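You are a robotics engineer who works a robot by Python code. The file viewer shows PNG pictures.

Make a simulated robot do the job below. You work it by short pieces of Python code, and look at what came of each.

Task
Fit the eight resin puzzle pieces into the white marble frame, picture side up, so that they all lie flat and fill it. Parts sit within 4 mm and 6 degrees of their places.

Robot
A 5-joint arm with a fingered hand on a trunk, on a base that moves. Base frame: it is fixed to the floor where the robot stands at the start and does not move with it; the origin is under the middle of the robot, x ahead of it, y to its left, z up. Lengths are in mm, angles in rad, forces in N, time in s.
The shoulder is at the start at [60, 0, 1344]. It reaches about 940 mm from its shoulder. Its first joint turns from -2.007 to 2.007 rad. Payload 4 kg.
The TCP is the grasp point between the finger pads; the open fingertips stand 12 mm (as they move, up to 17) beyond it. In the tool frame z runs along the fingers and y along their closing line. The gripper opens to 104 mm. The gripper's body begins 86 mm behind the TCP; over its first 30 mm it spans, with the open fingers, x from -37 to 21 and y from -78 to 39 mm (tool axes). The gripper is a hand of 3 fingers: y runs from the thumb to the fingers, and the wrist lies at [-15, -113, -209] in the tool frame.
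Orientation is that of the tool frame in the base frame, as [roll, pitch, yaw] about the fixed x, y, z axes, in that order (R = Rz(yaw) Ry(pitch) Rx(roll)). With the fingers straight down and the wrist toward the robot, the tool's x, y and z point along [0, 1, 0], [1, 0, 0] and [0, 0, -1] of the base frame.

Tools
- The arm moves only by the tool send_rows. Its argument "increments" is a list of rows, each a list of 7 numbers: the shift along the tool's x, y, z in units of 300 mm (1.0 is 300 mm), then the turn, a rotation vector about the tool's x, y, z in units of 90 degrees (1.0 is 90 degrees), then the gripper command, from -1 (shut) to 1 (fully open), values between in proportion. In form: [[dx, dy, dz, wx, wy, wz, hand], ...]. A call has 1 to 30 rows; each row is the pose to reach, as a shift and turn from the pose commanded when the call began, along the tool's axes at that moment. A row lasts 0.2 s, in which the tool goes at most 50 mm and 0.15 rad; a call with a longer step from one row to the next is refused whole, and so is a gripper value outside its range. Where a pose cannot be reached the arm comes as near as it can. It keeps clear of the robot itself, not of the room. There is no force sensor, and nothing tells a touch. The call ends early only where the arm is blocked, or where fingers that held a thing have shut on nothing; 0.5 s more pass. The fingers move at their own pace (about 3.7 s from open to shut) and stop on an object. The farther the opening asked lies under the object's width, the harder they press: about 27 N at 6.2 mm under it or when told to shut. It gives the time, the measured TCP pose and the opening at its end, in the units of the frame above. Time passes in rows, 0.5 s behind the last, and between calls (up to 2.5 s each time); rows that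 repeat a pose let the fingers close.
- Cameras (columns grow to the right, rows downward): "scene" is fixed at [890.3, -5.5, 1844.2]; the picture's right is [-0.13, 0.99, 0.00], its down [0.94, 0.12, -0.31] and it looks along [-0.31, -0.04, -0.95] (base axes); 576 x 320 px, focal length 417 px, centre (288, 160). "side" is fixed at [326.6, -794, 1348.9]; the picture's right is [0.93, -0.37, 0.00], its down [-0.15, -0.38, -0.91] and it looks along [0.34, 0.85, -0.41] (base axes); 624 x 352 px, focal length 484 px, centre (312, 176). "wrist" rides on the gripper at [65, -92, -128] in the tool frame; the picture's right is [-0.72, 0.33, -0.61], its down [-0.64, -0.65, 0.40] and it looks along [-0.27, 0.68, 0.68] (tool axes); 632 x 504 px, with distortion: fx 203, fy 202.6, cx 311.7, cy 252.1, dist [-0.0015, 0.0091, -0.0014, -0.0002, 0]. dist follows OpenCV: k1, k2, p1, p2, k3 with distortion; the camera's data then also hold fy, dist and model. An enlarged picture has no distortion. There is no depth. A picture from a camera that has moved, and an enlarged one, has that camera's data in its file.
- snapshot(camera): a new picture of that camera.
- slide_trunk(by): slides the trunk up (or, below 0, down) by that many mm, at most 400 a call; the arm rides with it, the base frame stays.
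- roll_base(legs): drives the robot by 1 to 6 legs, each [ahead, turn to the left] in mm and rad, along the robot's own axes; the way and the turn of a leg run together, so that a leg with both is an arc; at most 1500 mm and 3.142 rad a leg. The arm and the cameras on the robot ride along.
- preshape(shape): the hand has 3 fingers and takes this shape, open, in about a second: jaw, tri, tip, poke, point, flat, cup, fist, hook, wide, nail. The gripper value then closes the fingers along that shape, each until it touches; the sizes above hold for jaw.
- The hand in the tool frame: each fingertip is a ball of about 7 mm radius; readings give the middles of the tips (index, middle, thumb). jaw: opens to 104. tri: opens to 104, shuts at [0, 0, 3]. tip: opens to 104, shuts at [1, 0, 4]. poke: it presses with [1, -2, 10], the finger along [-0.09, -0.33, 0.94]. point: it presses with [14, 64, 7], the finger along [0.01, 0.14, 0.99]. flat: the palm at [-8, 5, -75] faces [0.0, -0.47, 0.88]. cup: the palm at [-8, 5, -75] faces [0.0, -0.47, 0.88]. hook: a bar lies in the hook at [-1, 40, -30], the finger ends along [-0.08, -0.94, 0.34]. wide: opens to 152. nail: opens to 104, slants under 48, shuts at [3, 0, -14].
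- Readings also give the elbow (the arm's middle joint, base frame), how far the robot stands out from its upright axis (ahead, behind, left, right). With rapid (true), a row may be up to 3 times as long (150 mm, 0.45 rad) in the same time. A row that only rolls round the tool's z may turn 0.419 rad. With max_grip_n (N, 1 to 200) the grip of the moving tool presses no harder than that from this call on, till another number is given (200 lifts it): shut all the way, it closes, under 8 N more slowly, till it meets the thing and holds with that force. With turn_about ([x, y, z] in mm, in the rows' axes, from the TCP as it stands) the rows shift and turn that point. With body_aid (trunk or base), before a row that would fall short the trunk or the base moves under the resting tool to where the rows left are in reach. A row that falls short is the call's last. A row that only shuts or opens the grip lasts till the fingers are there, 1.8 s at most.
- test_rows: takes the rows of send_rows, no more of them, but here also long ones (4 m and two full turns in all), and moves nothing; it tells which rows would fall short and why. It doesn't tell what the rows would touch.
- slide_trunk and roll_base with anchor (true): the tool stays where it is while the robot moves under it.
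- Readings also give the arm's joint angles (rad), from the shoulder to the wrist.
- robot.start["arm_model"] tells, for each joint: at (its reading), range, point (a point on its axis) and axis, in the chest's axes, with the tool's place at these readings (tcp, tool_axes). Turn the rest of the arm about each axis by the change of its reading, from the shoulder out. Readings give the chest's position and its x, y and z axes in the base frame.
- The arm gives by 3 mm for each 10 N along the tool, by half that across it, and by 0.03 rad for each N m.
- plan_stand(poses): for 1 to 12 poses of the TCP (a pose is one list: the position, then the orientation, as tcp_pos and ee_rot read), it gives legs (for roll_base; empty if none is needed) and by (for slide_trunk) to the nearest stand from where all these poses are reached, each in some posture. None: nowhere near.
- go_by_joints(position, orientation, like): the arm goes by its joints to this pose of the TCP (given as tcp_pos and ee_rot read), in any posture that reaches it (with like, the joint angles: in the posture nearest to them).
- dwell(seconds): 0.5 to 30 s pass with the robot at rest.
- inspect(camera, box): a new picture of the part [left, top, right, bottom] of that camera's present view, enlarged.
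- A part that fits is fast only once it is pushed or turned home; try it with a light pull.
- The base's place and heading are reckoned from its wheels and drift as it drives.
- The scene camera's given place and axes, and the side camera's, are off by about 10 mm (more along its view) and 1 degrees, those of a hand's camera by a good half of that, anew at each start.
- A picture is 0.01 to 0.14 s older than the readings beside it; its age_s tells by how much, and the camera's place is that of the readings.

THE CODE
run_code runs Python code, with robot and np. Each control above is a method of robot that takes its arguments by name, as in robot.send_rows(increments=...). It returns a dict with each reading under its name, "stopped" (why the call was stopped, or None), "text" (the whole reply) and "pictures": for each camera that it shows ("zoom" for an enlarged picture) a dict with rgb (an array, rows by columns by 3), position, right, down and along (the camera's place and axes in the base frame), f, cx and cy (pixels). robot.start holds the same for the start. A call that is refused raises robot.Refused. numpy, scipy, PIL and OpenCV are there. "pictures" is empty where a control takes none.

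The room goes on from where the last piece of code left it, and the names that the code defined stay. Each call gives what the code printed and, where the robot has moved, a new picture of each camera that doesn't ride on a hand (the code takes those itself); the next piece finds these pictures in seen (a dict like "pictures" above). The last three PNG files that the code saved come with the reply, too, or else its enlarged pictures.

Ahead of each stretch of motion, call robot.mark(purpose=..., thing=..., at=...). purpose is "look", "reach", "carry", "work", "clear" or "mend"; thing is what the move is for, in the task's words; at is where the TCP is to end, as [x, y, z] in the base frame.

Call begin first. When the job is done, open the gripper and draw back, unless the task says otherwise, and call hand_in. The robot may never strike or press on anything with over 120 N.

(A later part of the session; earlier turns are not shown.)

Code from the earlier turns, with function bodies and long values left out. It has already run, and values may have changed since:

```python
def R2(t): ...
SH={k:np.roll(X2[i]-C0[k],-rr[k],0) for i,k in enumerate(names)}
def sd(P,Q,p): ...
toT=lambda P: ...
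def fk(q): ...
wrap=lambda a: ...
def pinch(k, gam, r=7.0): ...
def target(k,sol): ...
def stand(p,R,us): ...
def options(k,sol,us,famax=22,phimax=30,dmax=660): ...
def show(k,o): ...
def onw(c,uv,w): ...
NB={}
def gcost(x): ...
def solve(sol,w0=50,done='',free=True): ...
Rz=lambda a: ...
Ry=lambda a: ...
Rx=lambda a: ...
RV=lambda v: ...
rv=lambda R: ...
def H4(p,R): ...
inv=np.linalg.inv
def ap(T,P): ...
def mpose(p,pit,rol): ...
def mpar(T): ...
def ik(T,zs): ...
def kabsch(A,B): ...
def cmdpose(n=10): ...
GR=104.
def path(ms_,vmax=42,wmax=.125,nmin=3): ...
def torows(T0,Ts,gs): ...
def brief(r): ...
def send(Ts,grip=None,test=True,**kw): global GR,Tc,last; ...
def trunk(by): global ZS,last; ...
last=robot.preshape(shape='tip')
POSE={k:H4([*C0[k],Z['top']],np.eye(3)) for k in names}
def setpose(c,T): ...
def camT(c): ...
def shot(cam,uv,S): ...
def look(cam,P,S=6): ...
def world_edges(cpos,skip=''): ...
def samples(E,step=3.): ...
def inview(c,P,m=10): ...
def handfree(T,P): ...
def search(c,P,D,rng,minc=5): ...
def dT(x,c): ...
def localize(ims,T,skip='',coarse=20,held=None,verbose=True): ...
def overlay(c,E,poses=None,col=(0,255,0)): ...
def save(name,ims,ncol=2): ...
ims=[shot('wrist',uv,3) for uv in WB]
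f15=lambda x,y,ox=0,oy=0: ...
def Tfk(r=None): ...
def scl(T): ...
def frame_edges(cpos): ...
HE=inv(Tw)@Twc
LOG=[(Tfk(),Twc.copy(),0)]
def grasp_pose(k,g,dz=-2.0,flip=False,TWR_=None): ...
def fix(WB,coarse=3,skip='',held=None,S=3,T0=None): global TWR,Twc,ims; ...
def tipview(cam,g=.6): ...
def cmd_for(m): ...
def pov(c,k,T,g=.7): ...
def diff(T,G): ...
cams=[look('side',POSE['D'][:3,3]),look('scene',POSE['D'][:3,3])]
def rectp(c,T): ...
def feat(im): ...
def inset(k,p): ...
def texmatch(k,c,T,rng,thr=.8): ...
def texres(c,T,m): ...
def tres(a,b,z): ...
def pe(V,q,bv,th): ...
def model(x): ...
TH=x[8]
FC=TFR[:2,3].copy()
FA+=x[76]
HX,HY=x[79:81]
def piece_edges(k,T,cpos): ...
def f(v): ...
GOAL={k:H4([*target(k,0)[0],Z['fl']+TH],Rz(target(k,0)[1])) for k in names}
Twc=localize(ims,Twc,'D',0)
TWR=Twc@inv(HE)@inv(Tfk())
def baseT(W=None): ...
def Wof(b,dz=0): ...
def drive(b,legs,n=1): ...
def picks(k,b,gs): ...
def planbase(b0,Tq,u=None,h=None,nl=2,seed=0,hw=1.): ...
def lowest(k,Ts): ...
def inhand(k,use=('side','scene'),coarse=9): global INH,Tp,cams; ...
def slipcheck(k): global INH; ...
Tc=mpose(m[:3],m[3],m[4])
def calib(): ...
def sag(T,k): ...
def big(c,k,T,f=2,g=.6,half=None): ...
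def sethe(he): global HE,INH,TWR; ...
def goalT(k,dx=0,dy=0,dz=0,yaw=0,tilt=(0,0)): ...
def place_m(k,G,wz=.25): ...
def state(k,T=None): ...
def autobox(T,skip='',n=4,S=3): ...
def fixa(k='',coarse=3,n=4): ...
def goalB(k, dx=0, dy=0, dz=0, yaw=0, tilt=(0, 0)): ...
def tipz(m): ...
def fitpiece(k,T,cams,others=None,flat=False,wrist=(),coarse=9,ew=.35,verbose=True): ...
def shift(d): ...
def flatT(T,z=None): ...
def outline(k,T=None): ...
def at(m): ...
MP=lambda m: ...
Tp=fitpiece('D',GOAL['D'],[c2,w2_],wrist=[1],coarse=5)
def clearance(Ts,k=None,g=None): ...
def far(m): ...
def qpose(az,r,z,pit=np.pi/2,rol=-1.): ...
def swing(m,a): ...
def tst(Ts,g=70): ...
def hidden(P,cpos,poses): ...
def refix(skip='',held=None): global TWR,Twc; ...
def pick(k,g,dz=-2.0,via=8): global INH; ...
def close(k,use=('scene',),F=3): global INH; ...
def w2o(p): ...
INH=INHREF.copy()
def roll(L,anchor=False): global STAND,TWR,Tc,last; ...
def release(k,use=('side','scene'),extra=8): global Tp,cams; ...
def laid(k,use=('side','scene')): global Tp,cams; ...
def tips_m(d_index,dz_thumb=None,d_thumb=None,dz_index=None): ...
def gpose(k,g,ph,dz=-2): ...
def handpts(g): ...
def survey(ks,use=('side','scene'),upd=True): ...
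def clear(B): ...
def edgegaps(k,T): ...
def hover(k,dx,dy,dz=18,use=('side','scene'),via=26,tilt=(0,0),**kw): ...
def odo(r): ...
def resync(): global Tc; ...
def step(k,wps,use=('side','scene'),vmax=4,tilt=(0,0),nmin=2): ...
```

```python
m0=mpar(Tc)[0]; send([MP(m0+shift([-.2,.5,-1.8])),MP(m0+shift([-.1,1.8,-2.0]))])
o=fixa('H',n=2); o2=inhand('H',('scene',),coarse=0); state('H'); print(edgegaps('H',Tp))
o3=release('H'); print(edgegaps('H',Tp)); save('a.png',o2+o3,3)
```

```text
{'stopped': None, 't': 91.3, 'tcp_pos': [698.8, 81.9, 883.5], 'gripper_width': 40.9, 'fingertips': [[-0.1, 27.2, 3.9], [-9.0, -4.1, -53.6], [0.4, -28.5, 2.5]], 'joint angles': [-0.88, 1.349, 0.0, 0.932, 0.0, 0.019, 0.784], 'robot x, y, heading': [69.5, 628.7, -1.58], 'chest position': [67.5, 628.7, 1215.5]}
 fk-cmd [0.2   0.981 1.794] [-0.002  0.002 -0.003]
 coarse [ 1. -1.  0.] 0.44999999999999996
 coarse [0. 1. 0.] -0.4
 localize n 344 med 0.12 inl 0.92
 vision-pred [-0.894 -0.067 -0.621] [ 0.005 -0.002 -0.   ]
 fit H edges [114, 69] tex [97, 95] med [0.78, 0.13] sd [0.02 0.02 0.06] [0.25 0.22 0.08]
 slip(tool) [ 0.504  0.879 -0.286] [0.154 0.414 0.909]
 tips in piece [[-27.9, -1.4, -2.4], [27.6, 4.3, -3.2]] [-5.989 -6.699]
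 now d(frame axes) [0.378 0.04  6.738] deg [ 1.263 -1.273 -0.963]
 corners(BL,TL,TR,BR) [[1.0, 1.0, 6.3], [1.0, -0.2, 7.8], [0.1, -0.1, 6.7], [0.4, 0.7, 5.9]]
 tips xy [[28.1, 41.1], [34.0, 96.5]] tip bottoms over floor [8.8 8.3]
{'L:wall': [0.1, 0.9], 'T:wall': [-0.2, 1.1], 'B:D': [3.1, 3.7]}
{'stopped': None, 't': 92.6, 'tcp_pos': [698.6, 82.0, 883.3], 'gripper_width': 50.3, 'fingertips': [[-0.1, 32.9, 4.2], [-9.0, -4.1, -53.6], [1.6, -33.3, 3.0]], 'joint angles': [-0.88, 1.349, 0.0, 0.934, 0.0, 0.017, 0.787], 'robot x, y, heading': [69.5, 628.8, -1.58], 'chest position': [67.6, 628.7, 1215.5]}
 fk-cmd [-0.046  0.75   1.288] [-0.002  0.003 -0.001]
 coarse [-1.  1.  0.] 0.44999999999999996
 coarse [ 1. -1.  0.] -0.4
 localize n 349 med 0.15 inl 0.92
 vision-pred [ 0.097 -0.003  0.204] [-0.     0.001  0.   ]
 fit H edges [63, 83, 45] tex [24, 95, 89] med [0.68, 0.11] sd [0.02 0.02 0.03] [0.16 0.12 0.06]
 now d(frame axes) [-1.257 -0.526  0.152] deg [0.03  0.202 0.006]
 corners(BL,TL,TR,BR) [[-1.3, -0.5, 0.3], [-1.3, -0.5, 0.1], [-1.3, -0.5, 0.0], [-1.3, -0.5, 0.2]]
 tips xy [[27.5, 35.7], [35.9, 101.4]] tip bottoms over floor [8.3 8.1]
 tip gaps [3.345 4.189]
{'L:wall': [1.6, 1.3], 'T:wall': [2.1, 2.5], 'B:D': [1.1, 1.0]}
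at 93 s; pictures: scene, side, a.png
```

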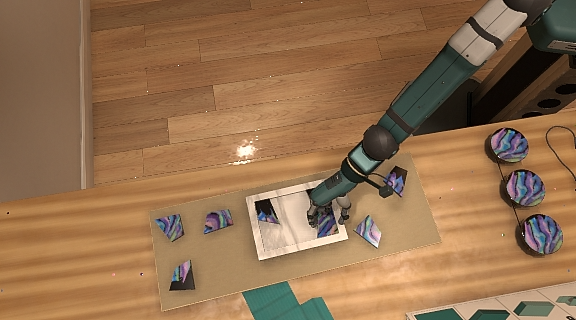

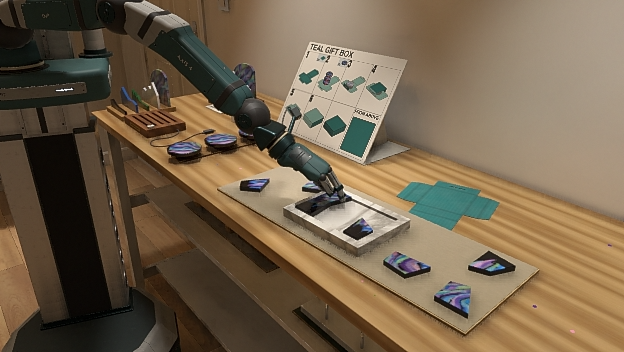

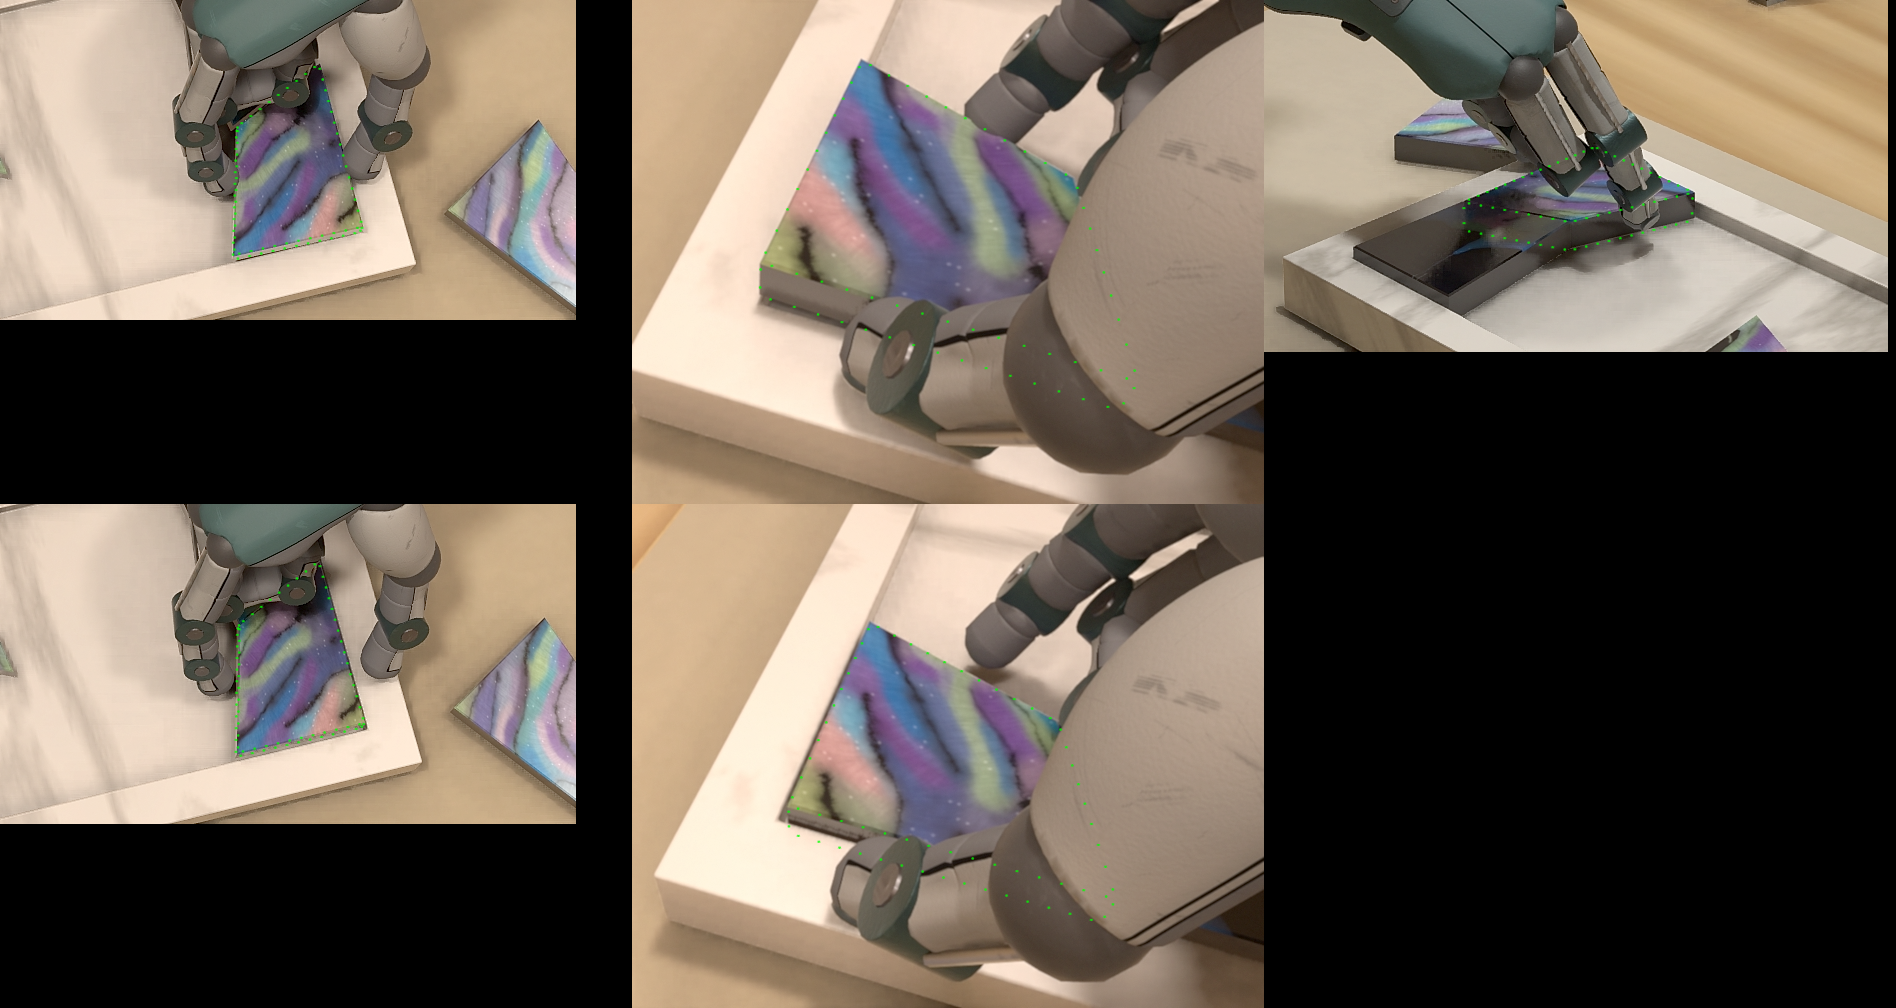

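```python
POSE['H']=flatT(POSE['H'])
def far(m): return m
Tg,mg,ph,pc=grasp_pose('F',315); print(ph,pc)
m0=mpar(Tc)[0]; mh=mg+[0,0,24,0,0]
Ts=path([m0+[0,0,20,0,0],m0+[-8,0,48,0,0],np.r_[mh[:2],925,mh[3:]],mh],vmax=34); clearance(Ts,g=75)
robot.mark(purpose='reach',thing='resin puzzle piece',at=at(mg))
send(Ts,grip=[GR]+[75]*(len(Ts)-1))
o=fixa(n=3); d=mpar(Tfk())[0]-grasp_pose('F',315)[1]; print(d); save('b.png',survey('DEH'))
if np.linalg.norm(d[:2])<7:
    o,err=pick('F',315)
    if np.linalg.norm(err[:2])<2 and abs(err[2])<.9: o=close('F',('side','scene'))
save('a.png',o,3)
```

```text
-5.749561709249684 {'f': array([ 28.998, -16.79 ]), 't': array([-36.089,  17.715]), 'fa': np.float64(10.35831731357267), 'mg': np.float64(10.787246782357002), 'J': [np.int64(1), np.int64(3)], 'w': np.float64(58.66756886487566), 'mid': array([-3.545,  0.462])}
 lowest over laid pieces [4, 28, 36, 38, 38, 38, 37, 35, 31, 22, 6, -2]
{'stopped': None, 't': 95.5, 'tcp_pos': [560.4, 241.6, 882.1], 'gripper_width': 74.9, 'fingertips': [[-0.5, 43.6, 3.6], [-9.6, -4.4, -46.8], [1.3, -45.8, 3.0]], 'joint angles': [-0.983, 0.904, 0.0, 1.794, 0.0, -0.22, -0.164], 'robot x, y, heading': [69.5, 628.8, -1.58], 'chest position': [67.9, 628.7, 1215.4]}
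 fk-cmd [-0.14   0.072 -1.843] [ 0.002 -0.001 -0.002]
 coarse [-1.  1.  0.] 0.3
 coarse [1. 0. 0.] 0.0
 localize n 194 med 0.27 inl 0.84
 vision-pred [-0.414  0.173  0.921] [-0.008  0.005 -0.007]
[-0.062 -0.491 23.081  0.003  0.005]
D d(frame axes) [-0.781 -0.788 -0.006] deg [ 0.064 -0.02  -0.002]
E d(frame axes) [-0.662  1.268 -0.007] deg [ 0.064  0.018 -0.063]
H d(frame axes) [-1.41  -0.611 -0.005] deg [0.034 0.043 0.013]
 phi -6.6 w 58.7 fa 10.4
{'stopped': None, 't': 96.9, 'tcp_pos': [561.9, 243.1, 861.2], 'gripper_width': 68.0, 'fingertips': [[-0.6, 39.5, 4.4], [-9.6, -4.4, -46.8], [0.0, -41.0, 3.2]], 'joint angles': [-0.984, 0.96, 0.0, 1.77, 0.0, -0.255, -0.166], 'robot x, y, heading': [69.5, 628.8, -1.58], 'chest position': [68.0, 628.6, 1215.4]}
 fk-cmd [-0.399  0.217 -0.723] [0.002 0.001 0.001]
 coarse [-1.  1.  0.] -0.3
 coarse [ 0. -1.  0.] 0.0
 localize n 161 med 0.27 inl 0.83
 vision-pred [ 0.679  0.6   -0.002] [ 0.002 -0.002 -0.   ]
 err(tool) [ 1.021  0.352 -1.236] dz 1.1146434476167997 tips in piece [[33.3, -18.6, -1.2], [-37.4, 19.9, -0.7]]
at 97 s; pictures: scene, side, b.png, a.png
```

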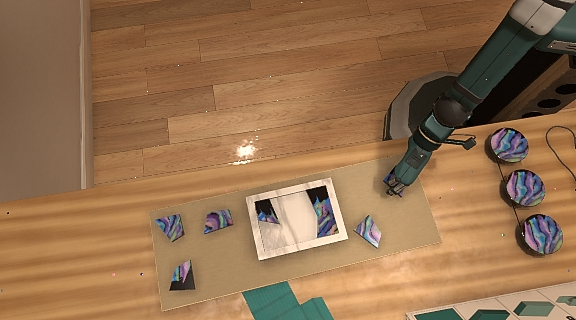

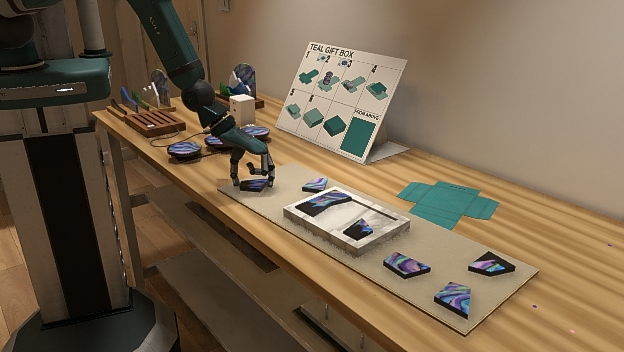

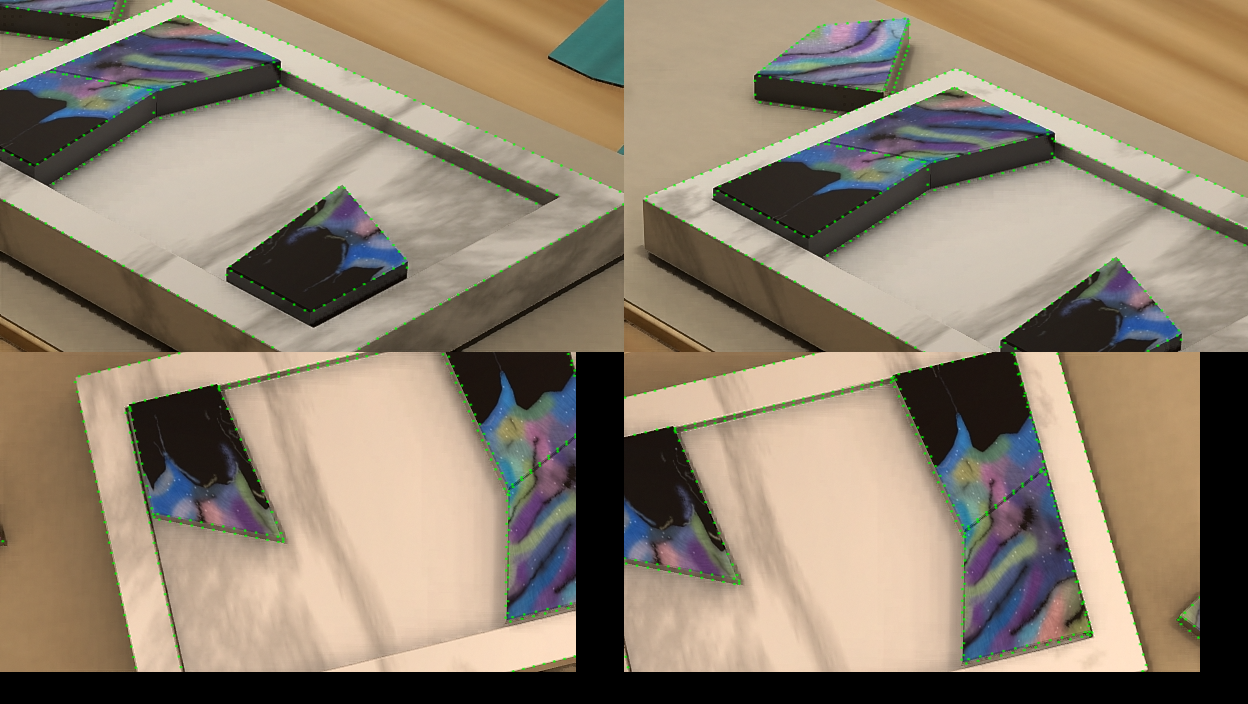

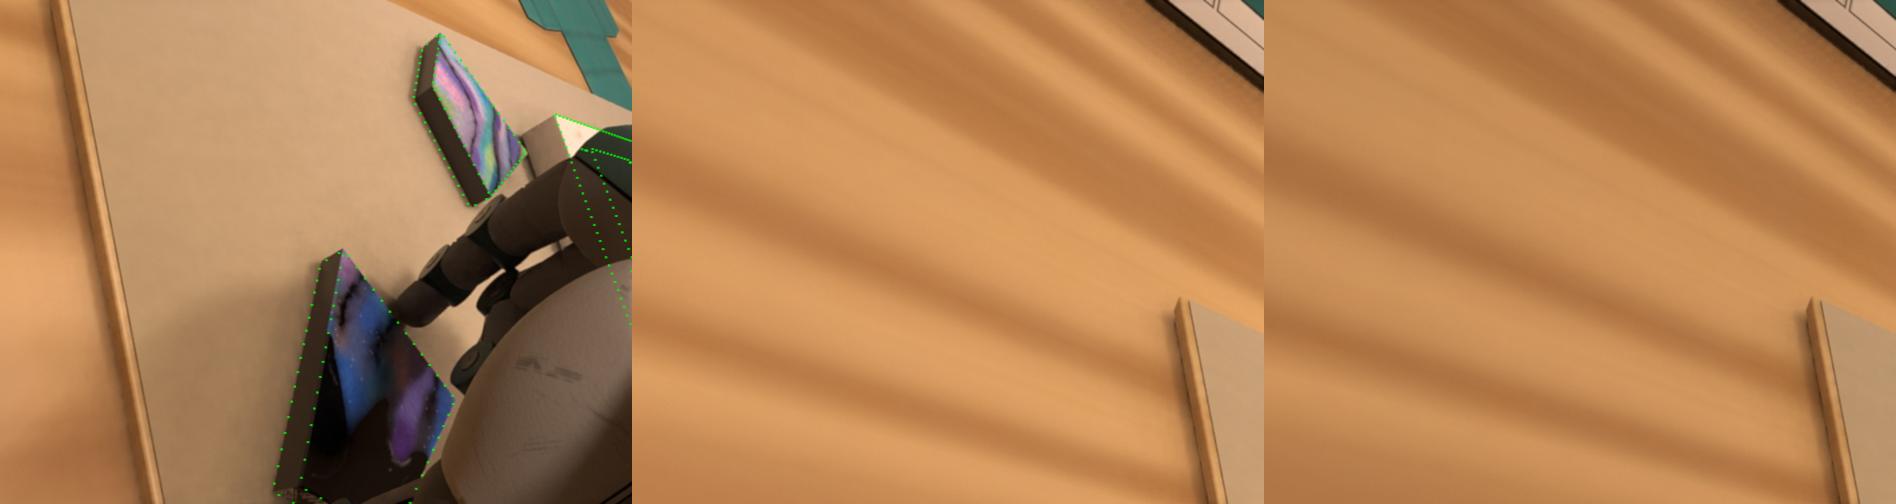

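```python
def close(k,use=('scene',),F=3,corr=None):
    global INH
    if corr is None: send([Tc],grip=0,max_grip_n=F)
    else:
        T1=MP(mpar(Tc)[0]+np.r_[TWR[:3,:3].T@corr,0,0]); send([T1,T1],grip=[GR-3,0],max_grip_n=F)
    o=fix(autobox(TWR@Tfk()@HE,k,2),0,k,(k,inv(TWR@Tfk()@HE)@POSE[k])); INH=HE@inv(Twc)@POSE[k]
    o2=inhand(k,use); print(*diff(Tp,POSE[k])); return o+o2
o=close('F',('side','scene'),corr=-err*.9); save('a.png',o,3)
b0=baseT(); Tq=GOAL['F']@inv(INH); print(b0)
for u,h,nl in[(-415,None,1),(-415,-85,2),(-415,-110,2)]:
    Lb,b1=planbase(b0,Tq,u=u,h=h,nl=nl); picks('B',b1,[174,178,182])
```

```text
{'stopped': None, 't': 98.2, 'tcp_pos': [560.2, 242.0, 860.2], 'gripper_width': 56.9, 'fingertips': [[-0.3, 34.9, 4.0], [-8.9, -3.4, -49.9], [0.7, -35.8, 3.6]], 'joint angles': [-0.984, 0.962, 0.0, 1.77, 0.0, -0.258, -0.166], 'robot x, y, heading': [69.5, 628.8, -1.58], 'chest position': [68.0, 628.6, 1215.4]}
 fk-cmd [-1.243  0.87  -0.545] [ 0.001  0.001 -0.001]
 localize n 95 med 0.21 inl 0.91
 vision-pred [-4.306 -0.71   1.588] [0.013 0.002 0.015]
 fit F edges [116, 79, 28] tex [68, 8] med [0.44, 0.18] sd [0.03 0.08 0.04] [0.07 0.08 0.14]
 slip(tool) [-0.175  1.861 -0.185] [-0.022  0.077 -0.045]
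 tips in piece [[23.6, -15.3, -0.5], [-38.7, 18.0, -0.4]] [ -2.369 -10.096]
d(frame axes) [ 1.127 -1.488  0.205] deg [ 0.039 -0.069  0.047]
[-414.389  785.981   -1.889]
legs [[653.278, 0.634]] -> base [-415.  144.] -71.9 clear [ 59.  79. 684.] q [ -1.05   0.73   2.52  -0.76  -0.17 283.14]
  B 174 ph -28.8 fa 17.9 mg 25.9 w 45.2 L [ -0.59   1.25   1.14   1.55   2.41 624.04] place [  47.  485. -513.    0.]
  B 178 ph -34.8 fa 12.6 mg 24.2 w 44.6 L [ -0.58   1.32   1.04   1.64   2.29 638.74] place [  46.  462. -498.    0.]
  B 182 ph -42.2 fa 7.3 mg 22.0 w 44.4 L [ -0.57   1.41   0.89   1.78   2.16 658.24] place [  45.  434. -482.    0.]
legs [[259.228, 0.392], [382.474, 0.014]] -> base [-415.  149.] -85.0 clear [ 53.  65. 689.] q [ -1.28   0.73   2.48  -0.72  -0.17 295.3 ]
  B 174 ph -27.8 fa 17.9 mg 25.9 w 45.2 L [ -0.83   1.28   1.08   1.58   2.43 633.65] place [  47.  498. -528.    0.]
  B 178 ph -33.6 fa 12.6 mg 24.2 w 44.6 L [ -0.82   1.34   0.98   1.67   2.31 647.56] place [  47.  475. -512.    0.]
  B 182 ph -40.7 fa 7.3 mg 22.0 w 44.4 L [ -0.81   1.44   0.82   1.81   2.19 665.91] place [  46.  448. -496.    0.]
legs [[344.907, 0.646], [301.519, -0.673]] -> base [-416.  151.] -109.8 clear [ 28.  49. 691.] q [ -1.71   0.73   2.41  -0.65  -0.17 319.39]
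  B 174 ph -26.1 fa 17.9 mg 25.9 w 45.2 L [ -1.29   1.34   0.93   1.64   2.46 653.33] place [  49.  522. -556.    0.]
  B 178 ph -31.6 fa 12.6 mg 24.2 w 44.6 L [ -1.28   1.41   0.82   1.74   2.35 665.92] place [  48.  499. -540.    0.]
  B 182 ph -38.1 fa 7.3 mg 22.0 w 44.4 L [ -1.27   1.52   0.64   1.89   2.23 682.41] place [  48.  473. -524.    0.]
at 98 s; pictures: scene, side, a.png
```

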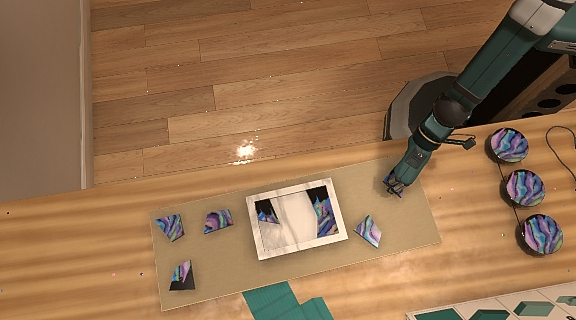

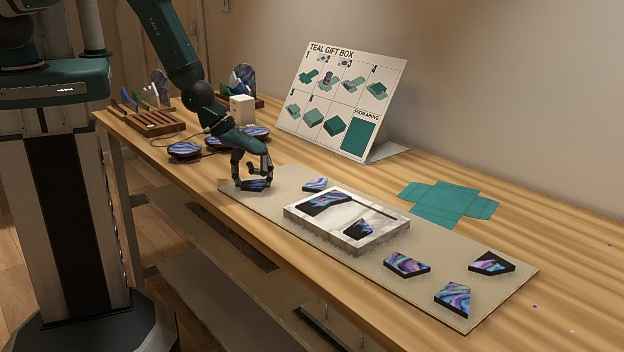

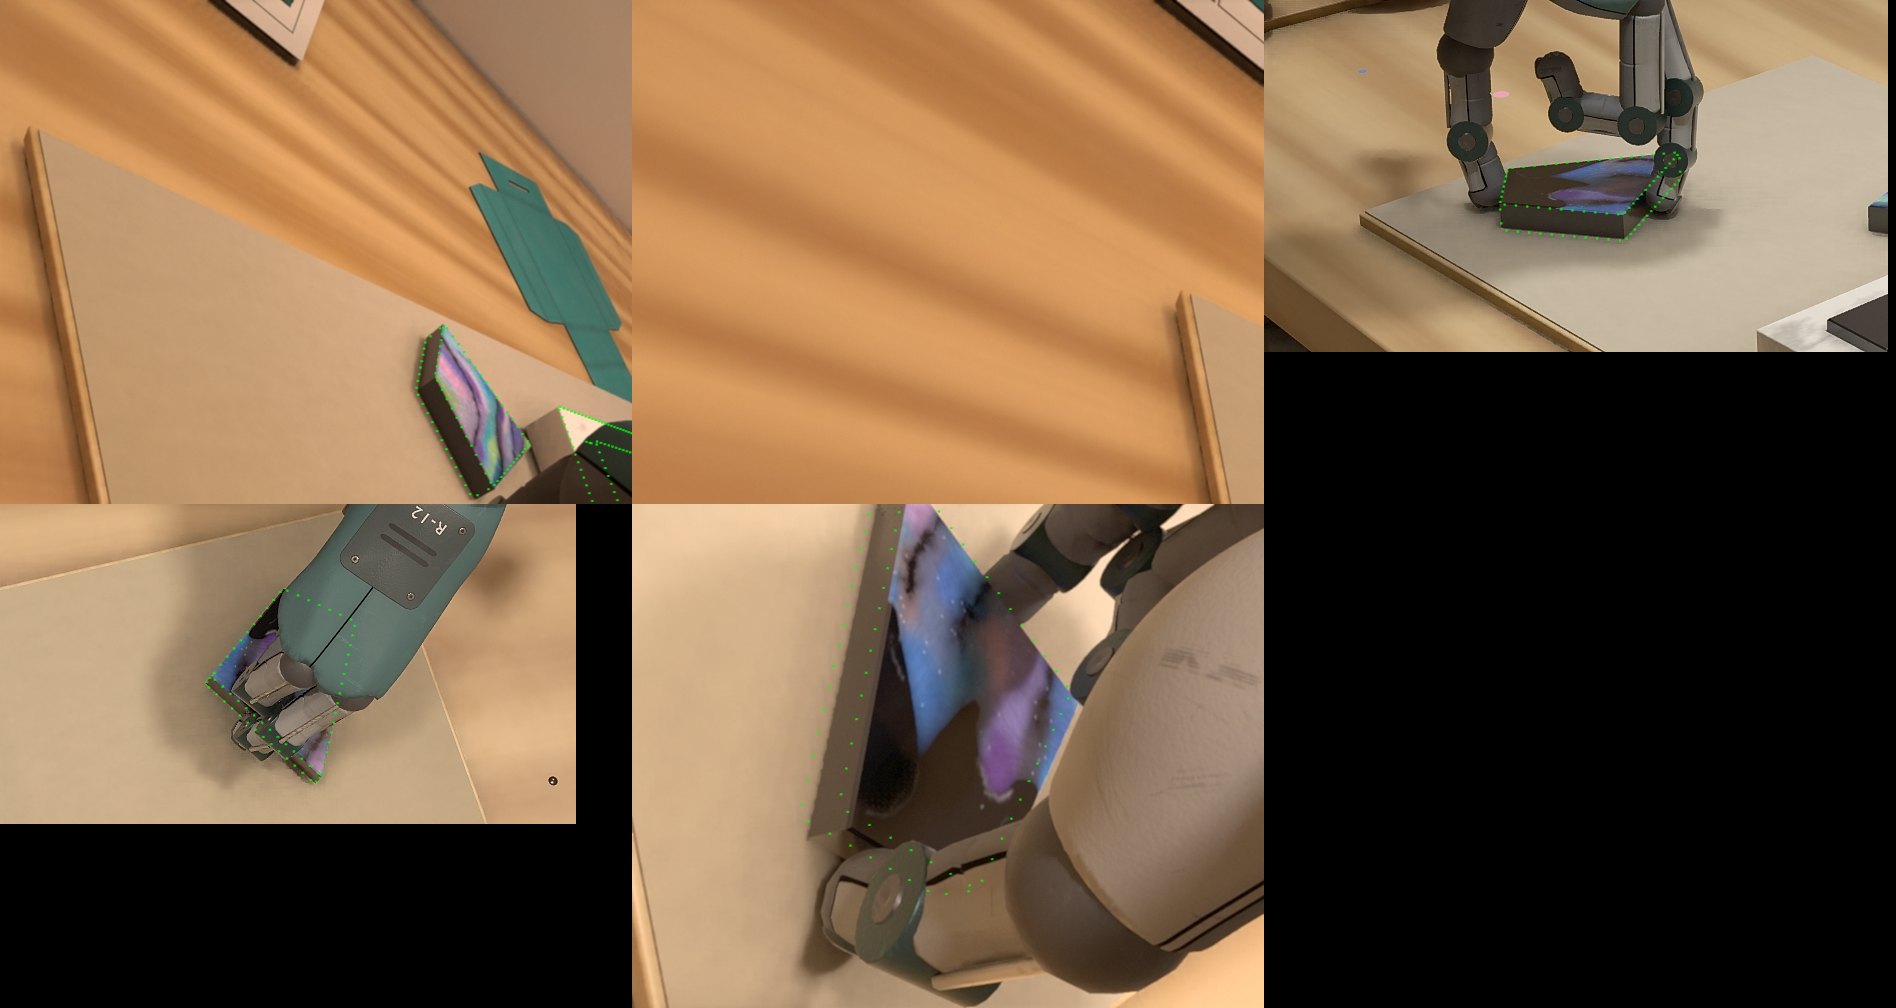

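```python
POSE['F']=fitpiece('F',Tp,cams[:2],coarse=0); ims=ims[:1]+[cams[2]]; Twc=LOG[-2][1]@inv(HE)@inv(LOG[-2][0])@Tfk()@HE; refix()
INH=HE@inv(Twc)@POSE['F']; print(ap(inv(INH),last['fingertips'])[[0,2]])
b0=baseT(); Tq=GOAL['F']@inv(INH); Lb,b1=planbase(b0,Tq,u=-448,nl=1); picks('B',b1,[174,177,180])
m0=mpar(Tc)[0]; mf=mpar(inv(Wof(b1))@Tq)[0]
for f_ in(0,.5,1):
    p=(m0*(1-f_)+mf*f_)[:3]; print(f_,[toT(ap(Wof(b),p)).round() for b in [b0,*drive(b0,Lb,3)]])
```

```text
fit F edges [116, 78] tex [68, 7] med [0.32, 0.18] sd [0.03 0.08 0.04] [0.07 0.08 0.14]
 localize n 142 med 0.2 inl 0.89
[-1.114  1.044  0.791]
[[ 26.486 -14.178  -1.325]
 [-35.271  20.257  -1.15 ]]
legs [[628.972, 0.522]] -> base [-448.  173.] -79.4 clear [ 62.  62. 713.] q [ -1.14   0.74   2.38  -0.64  -0.19 325.93]
  B 174 ph -28.2 fa 17.9 mg 25.9 w 45.2 L [ -0.72   1.42   0.78   1.74   2.42 670.21] place [  47.  492. -521.    0.]
  B 177 ph -32.5 fa 13.9 mg 24.8 w 44.7 L [ -0.72   1.49   0.67   1.83   2.33 680.34] place [  47.  475. -510.    0.]
  B 180 ph -37.5 fa 9.9 mg 23.1 w 44.5 L [ -0.71   1.6    0.46   1.97   2.24 692.74] place [  46.  457. -499.    0.]
0 [array([-58., 269.]), array([-24., 133.]), array([32.,  6.]), array([ 110., -110.])]
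0.5 [array([-87., 363.]), array([-69., 221.]), array([-27.,  84.]), array([ 38., -43.])]
1 [array([-117.,  456.]), array([-114.,  308.]), array([-86., 162.]), array([-34.,  23.])]
at 98 s; pictures: none, as the robot has not moved
```

```python
REFC=setpose(cams[2],HE); INHREF=INH.copy()
robot.mark(purpose='carry',thing='resin puzzle piece',at=w2o(Tq[:3,3]))
m1=m0*.7+mf*.3; m1[2]=m0[2]+62
Ts=path([m0+[0,0,20,0,0],m0+[0,0,55,0,0],m1],vmax=24); clearance(Ts,'F'); send(Ts); c=slipcheck('F'); sl=np.linalg.norm(INH[:3,3]-INHREF[:3,3]); INH=INHREF.copy()
if sl<1.5:
    Lb,b1=planbase(b0,Tq,u=-432,nl=1); roll(Lb)
    o=fixa('F',coarse=24,n=3); o2=inhand('F',('side','scene'),coarse=5); save('a.png',o+o2,3); print(baseT())
    m=place_m('F',goalB('F',1.2,-2,18)); picks('B',baseT(),[174,177])
else: save('a.png',[REFC['rgb'],c['rgb']])
```

```text
lowest over laid pieces [-21, -5, 16, 27, 32, 34, 35]
{'stopped': None, 't': 100.0, 'tcp_pos': [525.7, 289.2, 921.9], 'gripper_width': 56.6, 'fingertips': [[-0.3, 34.9, 4.0], [-8.6, -4.6, -52.2], [0.7, -35.8, 3.6]], 'joint angles': [-1.019, 0.724, 0.0, 2.033, 0.0, -0.286, -0.171], 'robot x, y, heading': [69.5, 628.8, -1.58], 'chest position': [68.0, 628.6, 1215.4]}
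 fk-cmd [ 0.149  0.607 -0.444] [-0.006  0.001  0.002]
 n 100 0.16 slip(tool) [ 0.059 -0.166 -0.002] [-0.167 -0.348 -0.208]
 tips in piece [[26.5, -14.4, -1.4], [-35.1, 20.3, -1.0]]
legs [[634.883, 0.575]] -> base [-432.  168.] -76.4 clear [ 62.  63. 708.] q [ -1.09   0.73   2.44  -0.69  -0.19 307.98]
{'stopped': None, 't': 104.0, 'tcp_pos': [798.5, -26.8, 921.9], 'gripper_width': 56.6, 'fingertips': [[-0.3, 34.9, 4.0], [-8.6, -4.6, -52.2], [0.7, -35.8, 3.6]], 'joint angles': [-1.018, 0.723, 0.0, 2.035, 0.0, -0.284, -0.171], 'robot x, y, heading': [230.8, 23.4, -1.037], 'chest position': [230.0, 28.6, 1214.8]}
 planned [-431.309  167.595   -1.333] odometry [-438.802  172.724   -1.364]
 coarse [ -8. -10.   0.] -2.0
 coarse [0. 1. 0.] 0.40000000000000013
 localize n 616 med 0.2 inl 0.96
 vision-pred [ 8.117  7.271 -2.156] [0.001 0.003 0.026]
 fit F edges [116, 45, 97] tex [91, 85] med [0.39, 0.29] sd [0.03 0.02 0.01] [0.06 0.07 0.07]
 slip(tool) [ 1.351 -1.535 -1.469] [ 0.585 -1.026  0.432]
 tips in piece [[27.3, -16.0, -2.4], [-34.7, 17.9, -2.8]] [-5.662 -6.301]
[-434.717  163.831   -1.339]
 plan d(frame axes) [ 1.212 -1.748 17.977] deg [-1.191  0.053 -0.019] q [ -1.1    0.68   2.45  -0.66  -0.19 304.3 ]
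  B 174 ph -28.7 fa 17.9 mg 25.9 w 45.2 L [ -0.67   1.35   0.93   1.66   2.41 653.63] place [  47.  486. -514.    0.]
  B 177 ph -33.1 fa 13.9 mg 24.8 w 44.7 L [ -0.66   1.4    0.84   1.74   2.32 664.1 ] place [  46.  469. -503.    0.]
at 104 s; pictures: scene, side, a.png
```

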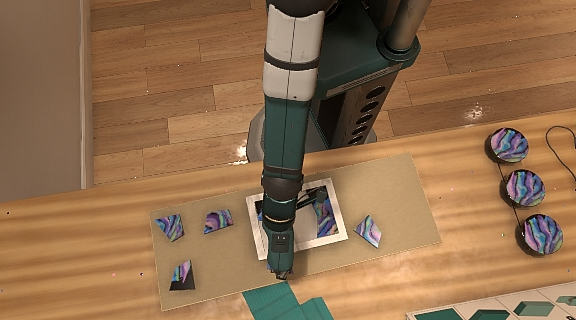

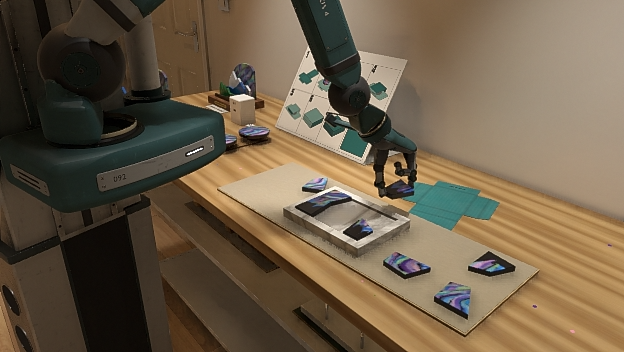

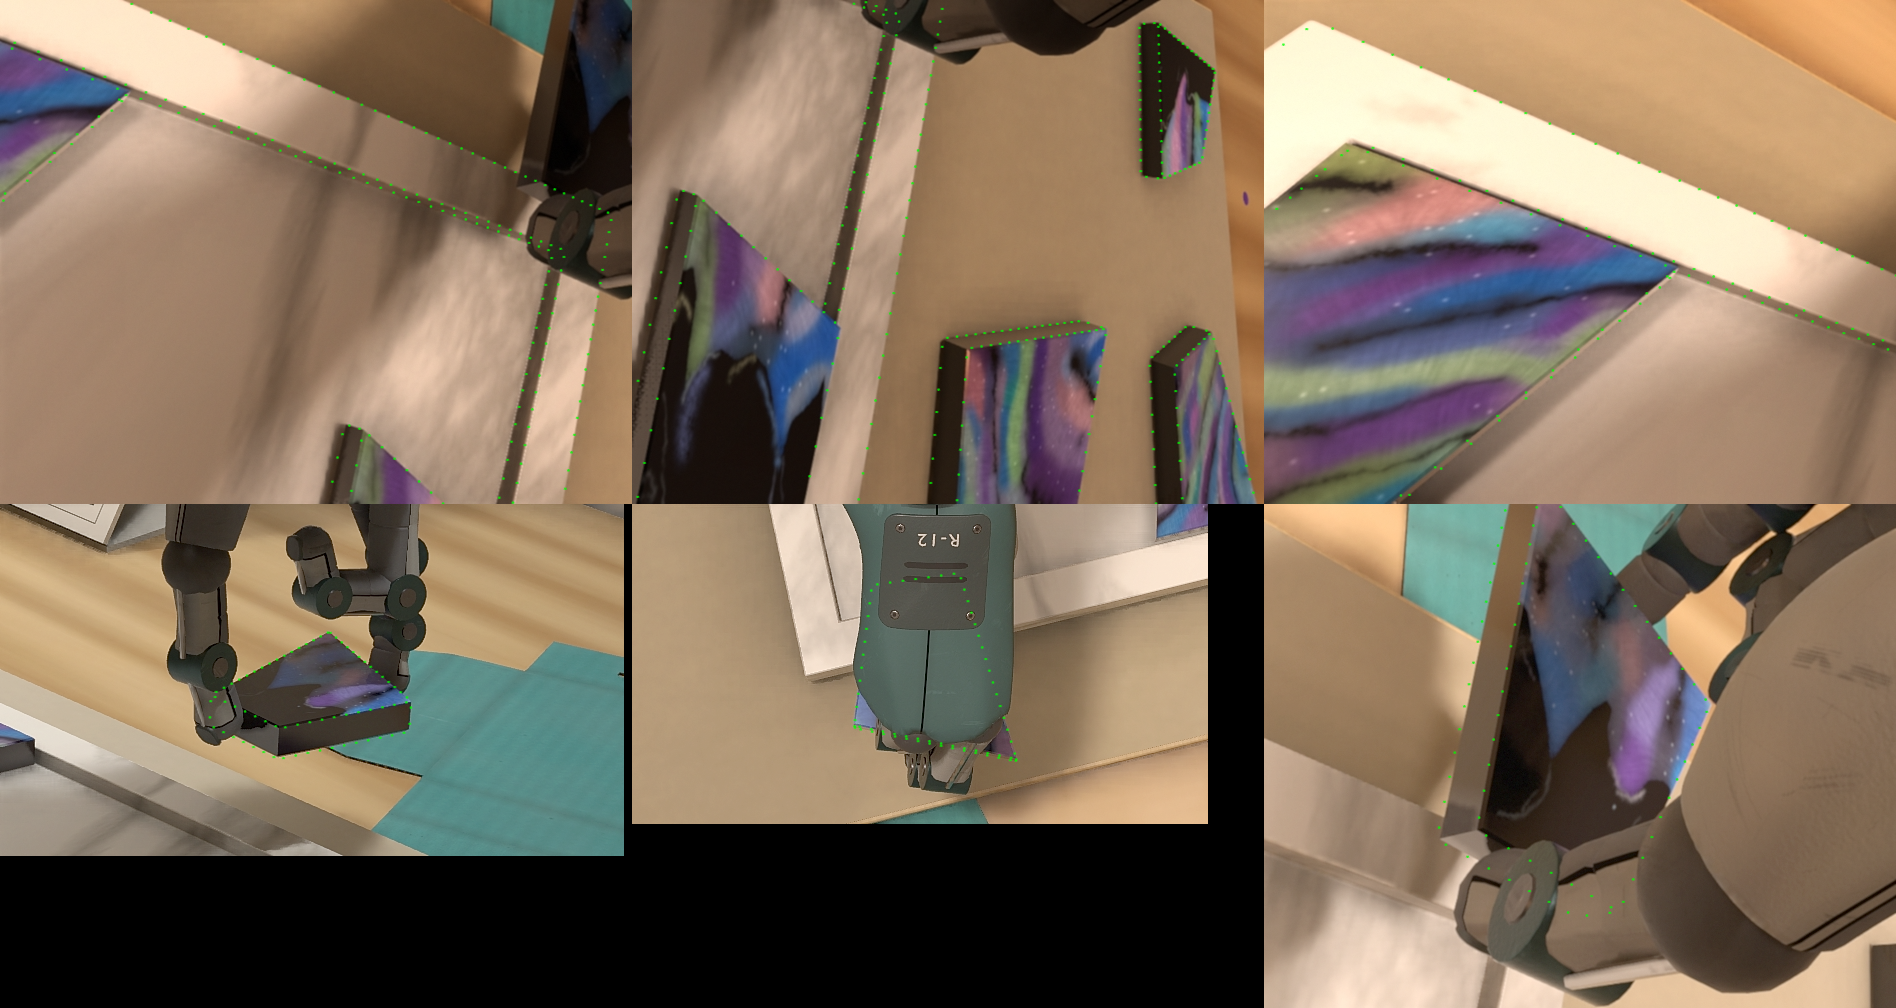

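```python
hover('F',1.5,-3,17)
```

```text
plan d(frame axes) [ 1.513 -2.73  16.975] deg [-1.278  0.059 -0.02 ] q [ -1.1    0.68   2.45  -0.66  -0.19 305.16]
 lowest over laid pieces [34, 33, 32, 29, 26, 19, 10, 5]
{'stopped': None, 't': 105.9, 'tcp_pos': [659.8, 9.5, 894.4], 'gripper_width': 56.6, 'fingertips': [[-0.3, 34.9, 4.0], [-8.6, -4.6, -52.2], [0.7, -35.8, 3.6]], 'joint angles': [-1.1, 0.681, 0.0, 2.452, 0.0, -0.665, -0.195], 'robot x, y, heading': [230.8, 23.4, -1.037], 'chest position': [230.1, 28.5, 1214.8]}
 fk-cmd [ 0.427  0.028 -0.036] [-0.005 -0.     0.002]
 coarse [1. 1. 0.] 0.15
 coarse [0. 0. 0.] 0.0
 localize n 607 med 0.35 inl 0.89
 vision-pred [-0.436 -0.839 -1.341] [-0.003  0.002 -0.002]
d(frame axes) [ 1.559 -3.677 16.302] deg [-1.471  0.092 -0.093]
 fit F edges [96, 92, 93] tex [99, 5, 95] med [0.26, 0.13] sd [0.02 0.02 0.01] [0.05 0.06 0.06]
 slip(tool) [ 0.435 -0.433 -0.912] [-0.099  0.184 -0.039]
 tips in piece [[27.4, -16.7, -3.3], [-34.6, 17.3, -3.6]] [-6.19  -5.946]
 now d(frame axes) [ 1.202 -3.074 17.149] deg [-1.304 -0.029 -0.041]
 corners(BL,TL,TR,BR) [[1.2, -3.3, 16.8], [1.2, -3.4, 16.5], [1.2, -3.4, 17.8], [1.2, -3.3, 17.5]]
 tips xy [[5.2, 13.9], [-64.5, 25.6]] tip bottoms over floor [19.2 17.5]
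{'L:D': [3.9, 4.1], 'B:wall': [2.0, 1.9]}
at 106 s; pictures: scene, side, a.png
```

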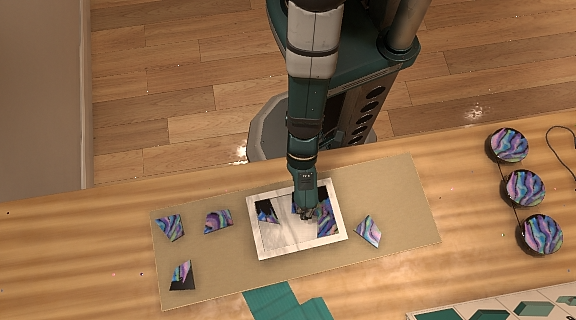

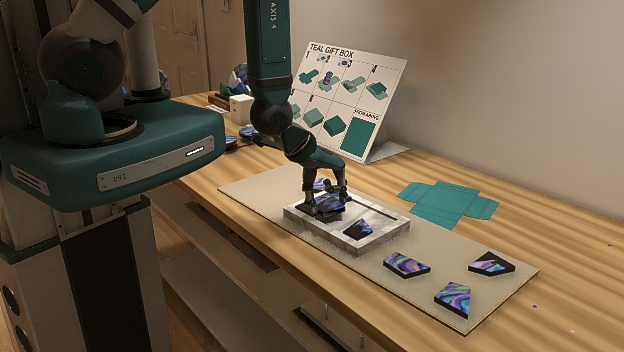

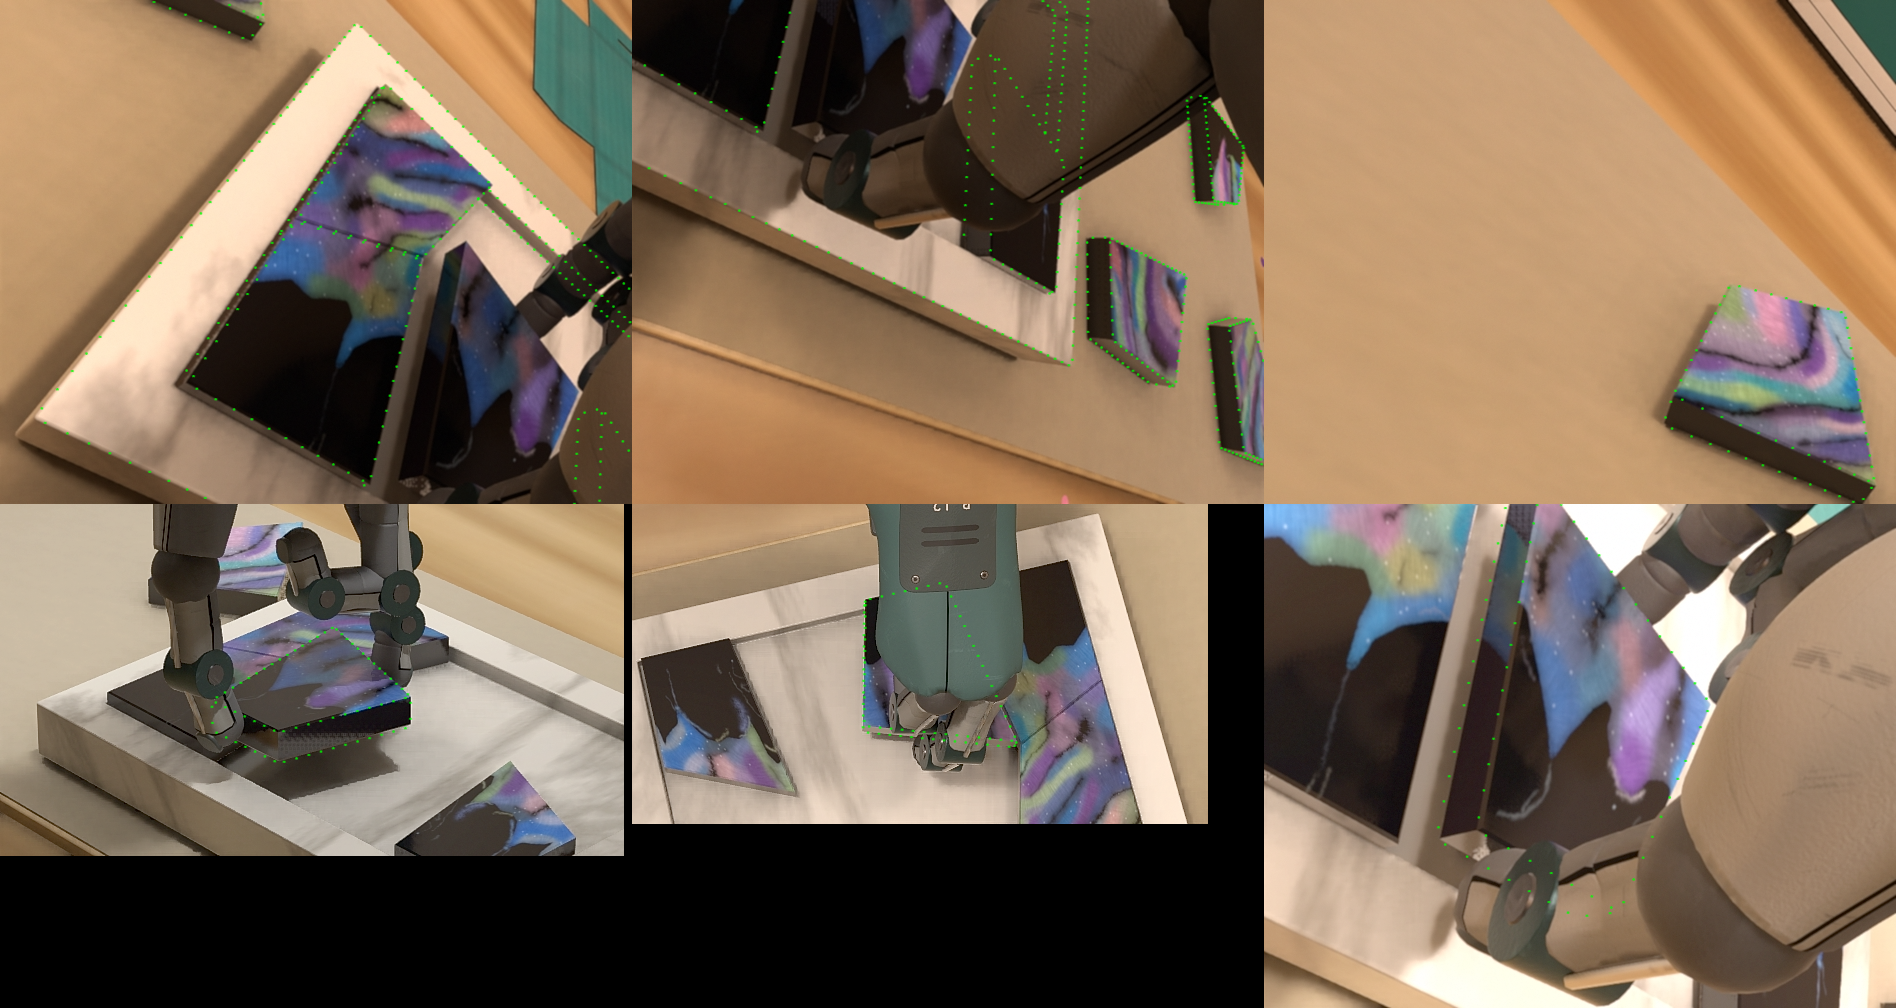

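```python
tl=(-1.2,3.5)
m=place_m('F',goalB('F',1,-2,5,0,tl)); dz=5+7.8-tipz(m)[1]; print(dz)
Ms=[cmd_for(place_m('F',goalB('F',*w,0,tl))) for w in[(1.0,-2.5,dz+6),(1.0,-2.0,dz),(.4,0,dz),(.1,2.3,dz)]]
m0=mpar(Tc)[0]; send([MP(m) for m in[m0*.6+Ms[0]*.4,Ms[0],Ms[0]*.35+Ms[1]*.65,Ms[1],Ms[2],Ms[3]]])
o=fixa('F',n=2); o2=inhand('F',('side','scene'),coarse=0); state('F'); print(edgegaps('F',Tp)); save('a.png',o2,3)
```

```text
plan d(frame axes) [ 1.728 -1.977  5.022] deg [-0.103  3.448  0.008] q [ -1.1    0.71   2.4   -0.58  -0.19 319.89]
4.98953898182565
 plan d(frame axes) [ 1.729 -2.468 11.011] deg [-0.147  3.45   0.007] q [ -1.1    0.69   2.41  -0.56  -0.19 317.78]
 plan d(frame axes) [ 1.728 -1.977  5.012] deg [-0.103  3.448  0.008] q [ -1.1    0.71   2.4   -0.58  -0.19 319.89]
 plan d(frame axes) [ 1.127 -0.011  5.014] deg [0.057 3.444 0.009] q [ -1.11   0.71   2.41  -0.58  -0.19 318.95]
 plan d(frame axes) [0.826 2.248 5.017] deg [0.252 3.439 0.01 ] q [ -1.11   0.71   2.41  -0.58  -0.18 318.22]
{'stopped': None, 't': 107.6, 'tcp_pos': [658.9, 13.8, 881.1], 'gripper_width': 56.6, 'fingertips': [[-0.3, 34.9, 4.0], [-8.6, -4.6, -52.2], [0.7, -35.8, 3.6]], 'joint angles': [-1.112, 0.707, 0.0, 2.407, 0.0, -0.578, -0.183], 'robot x, y, heading': [230.8, 23.4, -1.037], 'chest position': [230.1, 28.2, 1214.8]}
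 fk-cmd [ 0.34   0.459 -1.07 ] [-0.003 -0.001  0.   ]
 coarse [-1.  1.  0.] 0.15
 coarse [1. 0. 0.] 0.0
 localize n 513 med 0.31 inl 0.81
 vision-pred [ 0.865 -1.431 -0.602] [ 0.001 -0.002 -0.001]
 fit F edges [108, 83, 64] tex [99, 3, 96] med [0.44, 0.23] sd [0.02 0.02 0.01] [0.06 0.07 0.06]
 slip(tool) [-0.362 -0.304 -1.046] [ 0.069 -0.479  0.823]
 tips in piece [[28.1, -16.2, -4.4], [-34.4, 16.9, -4.7]] [-6.382 -5.664]
 now d(frame axes) [1.246 0.552 4.47 ] deg [-0.246  3.521 -0.72 ]
 corners(BL,TL,TR,BR) [[0.8, 0.9, 6.4], [0.8, 0.0, 2.1], [0.1, 0.3, 3.6], [0.4, 0.9, 6.6]]
 tips xy [[5.3, 17.9], [-64.3, 29.5]] tip bottoms over floor [3.3 6.2]
{'L:D': [-0.3, 0.6], 'B:wall': [1.1, 1.4]}
at 108 s; pictures: scene, side, a.png
```

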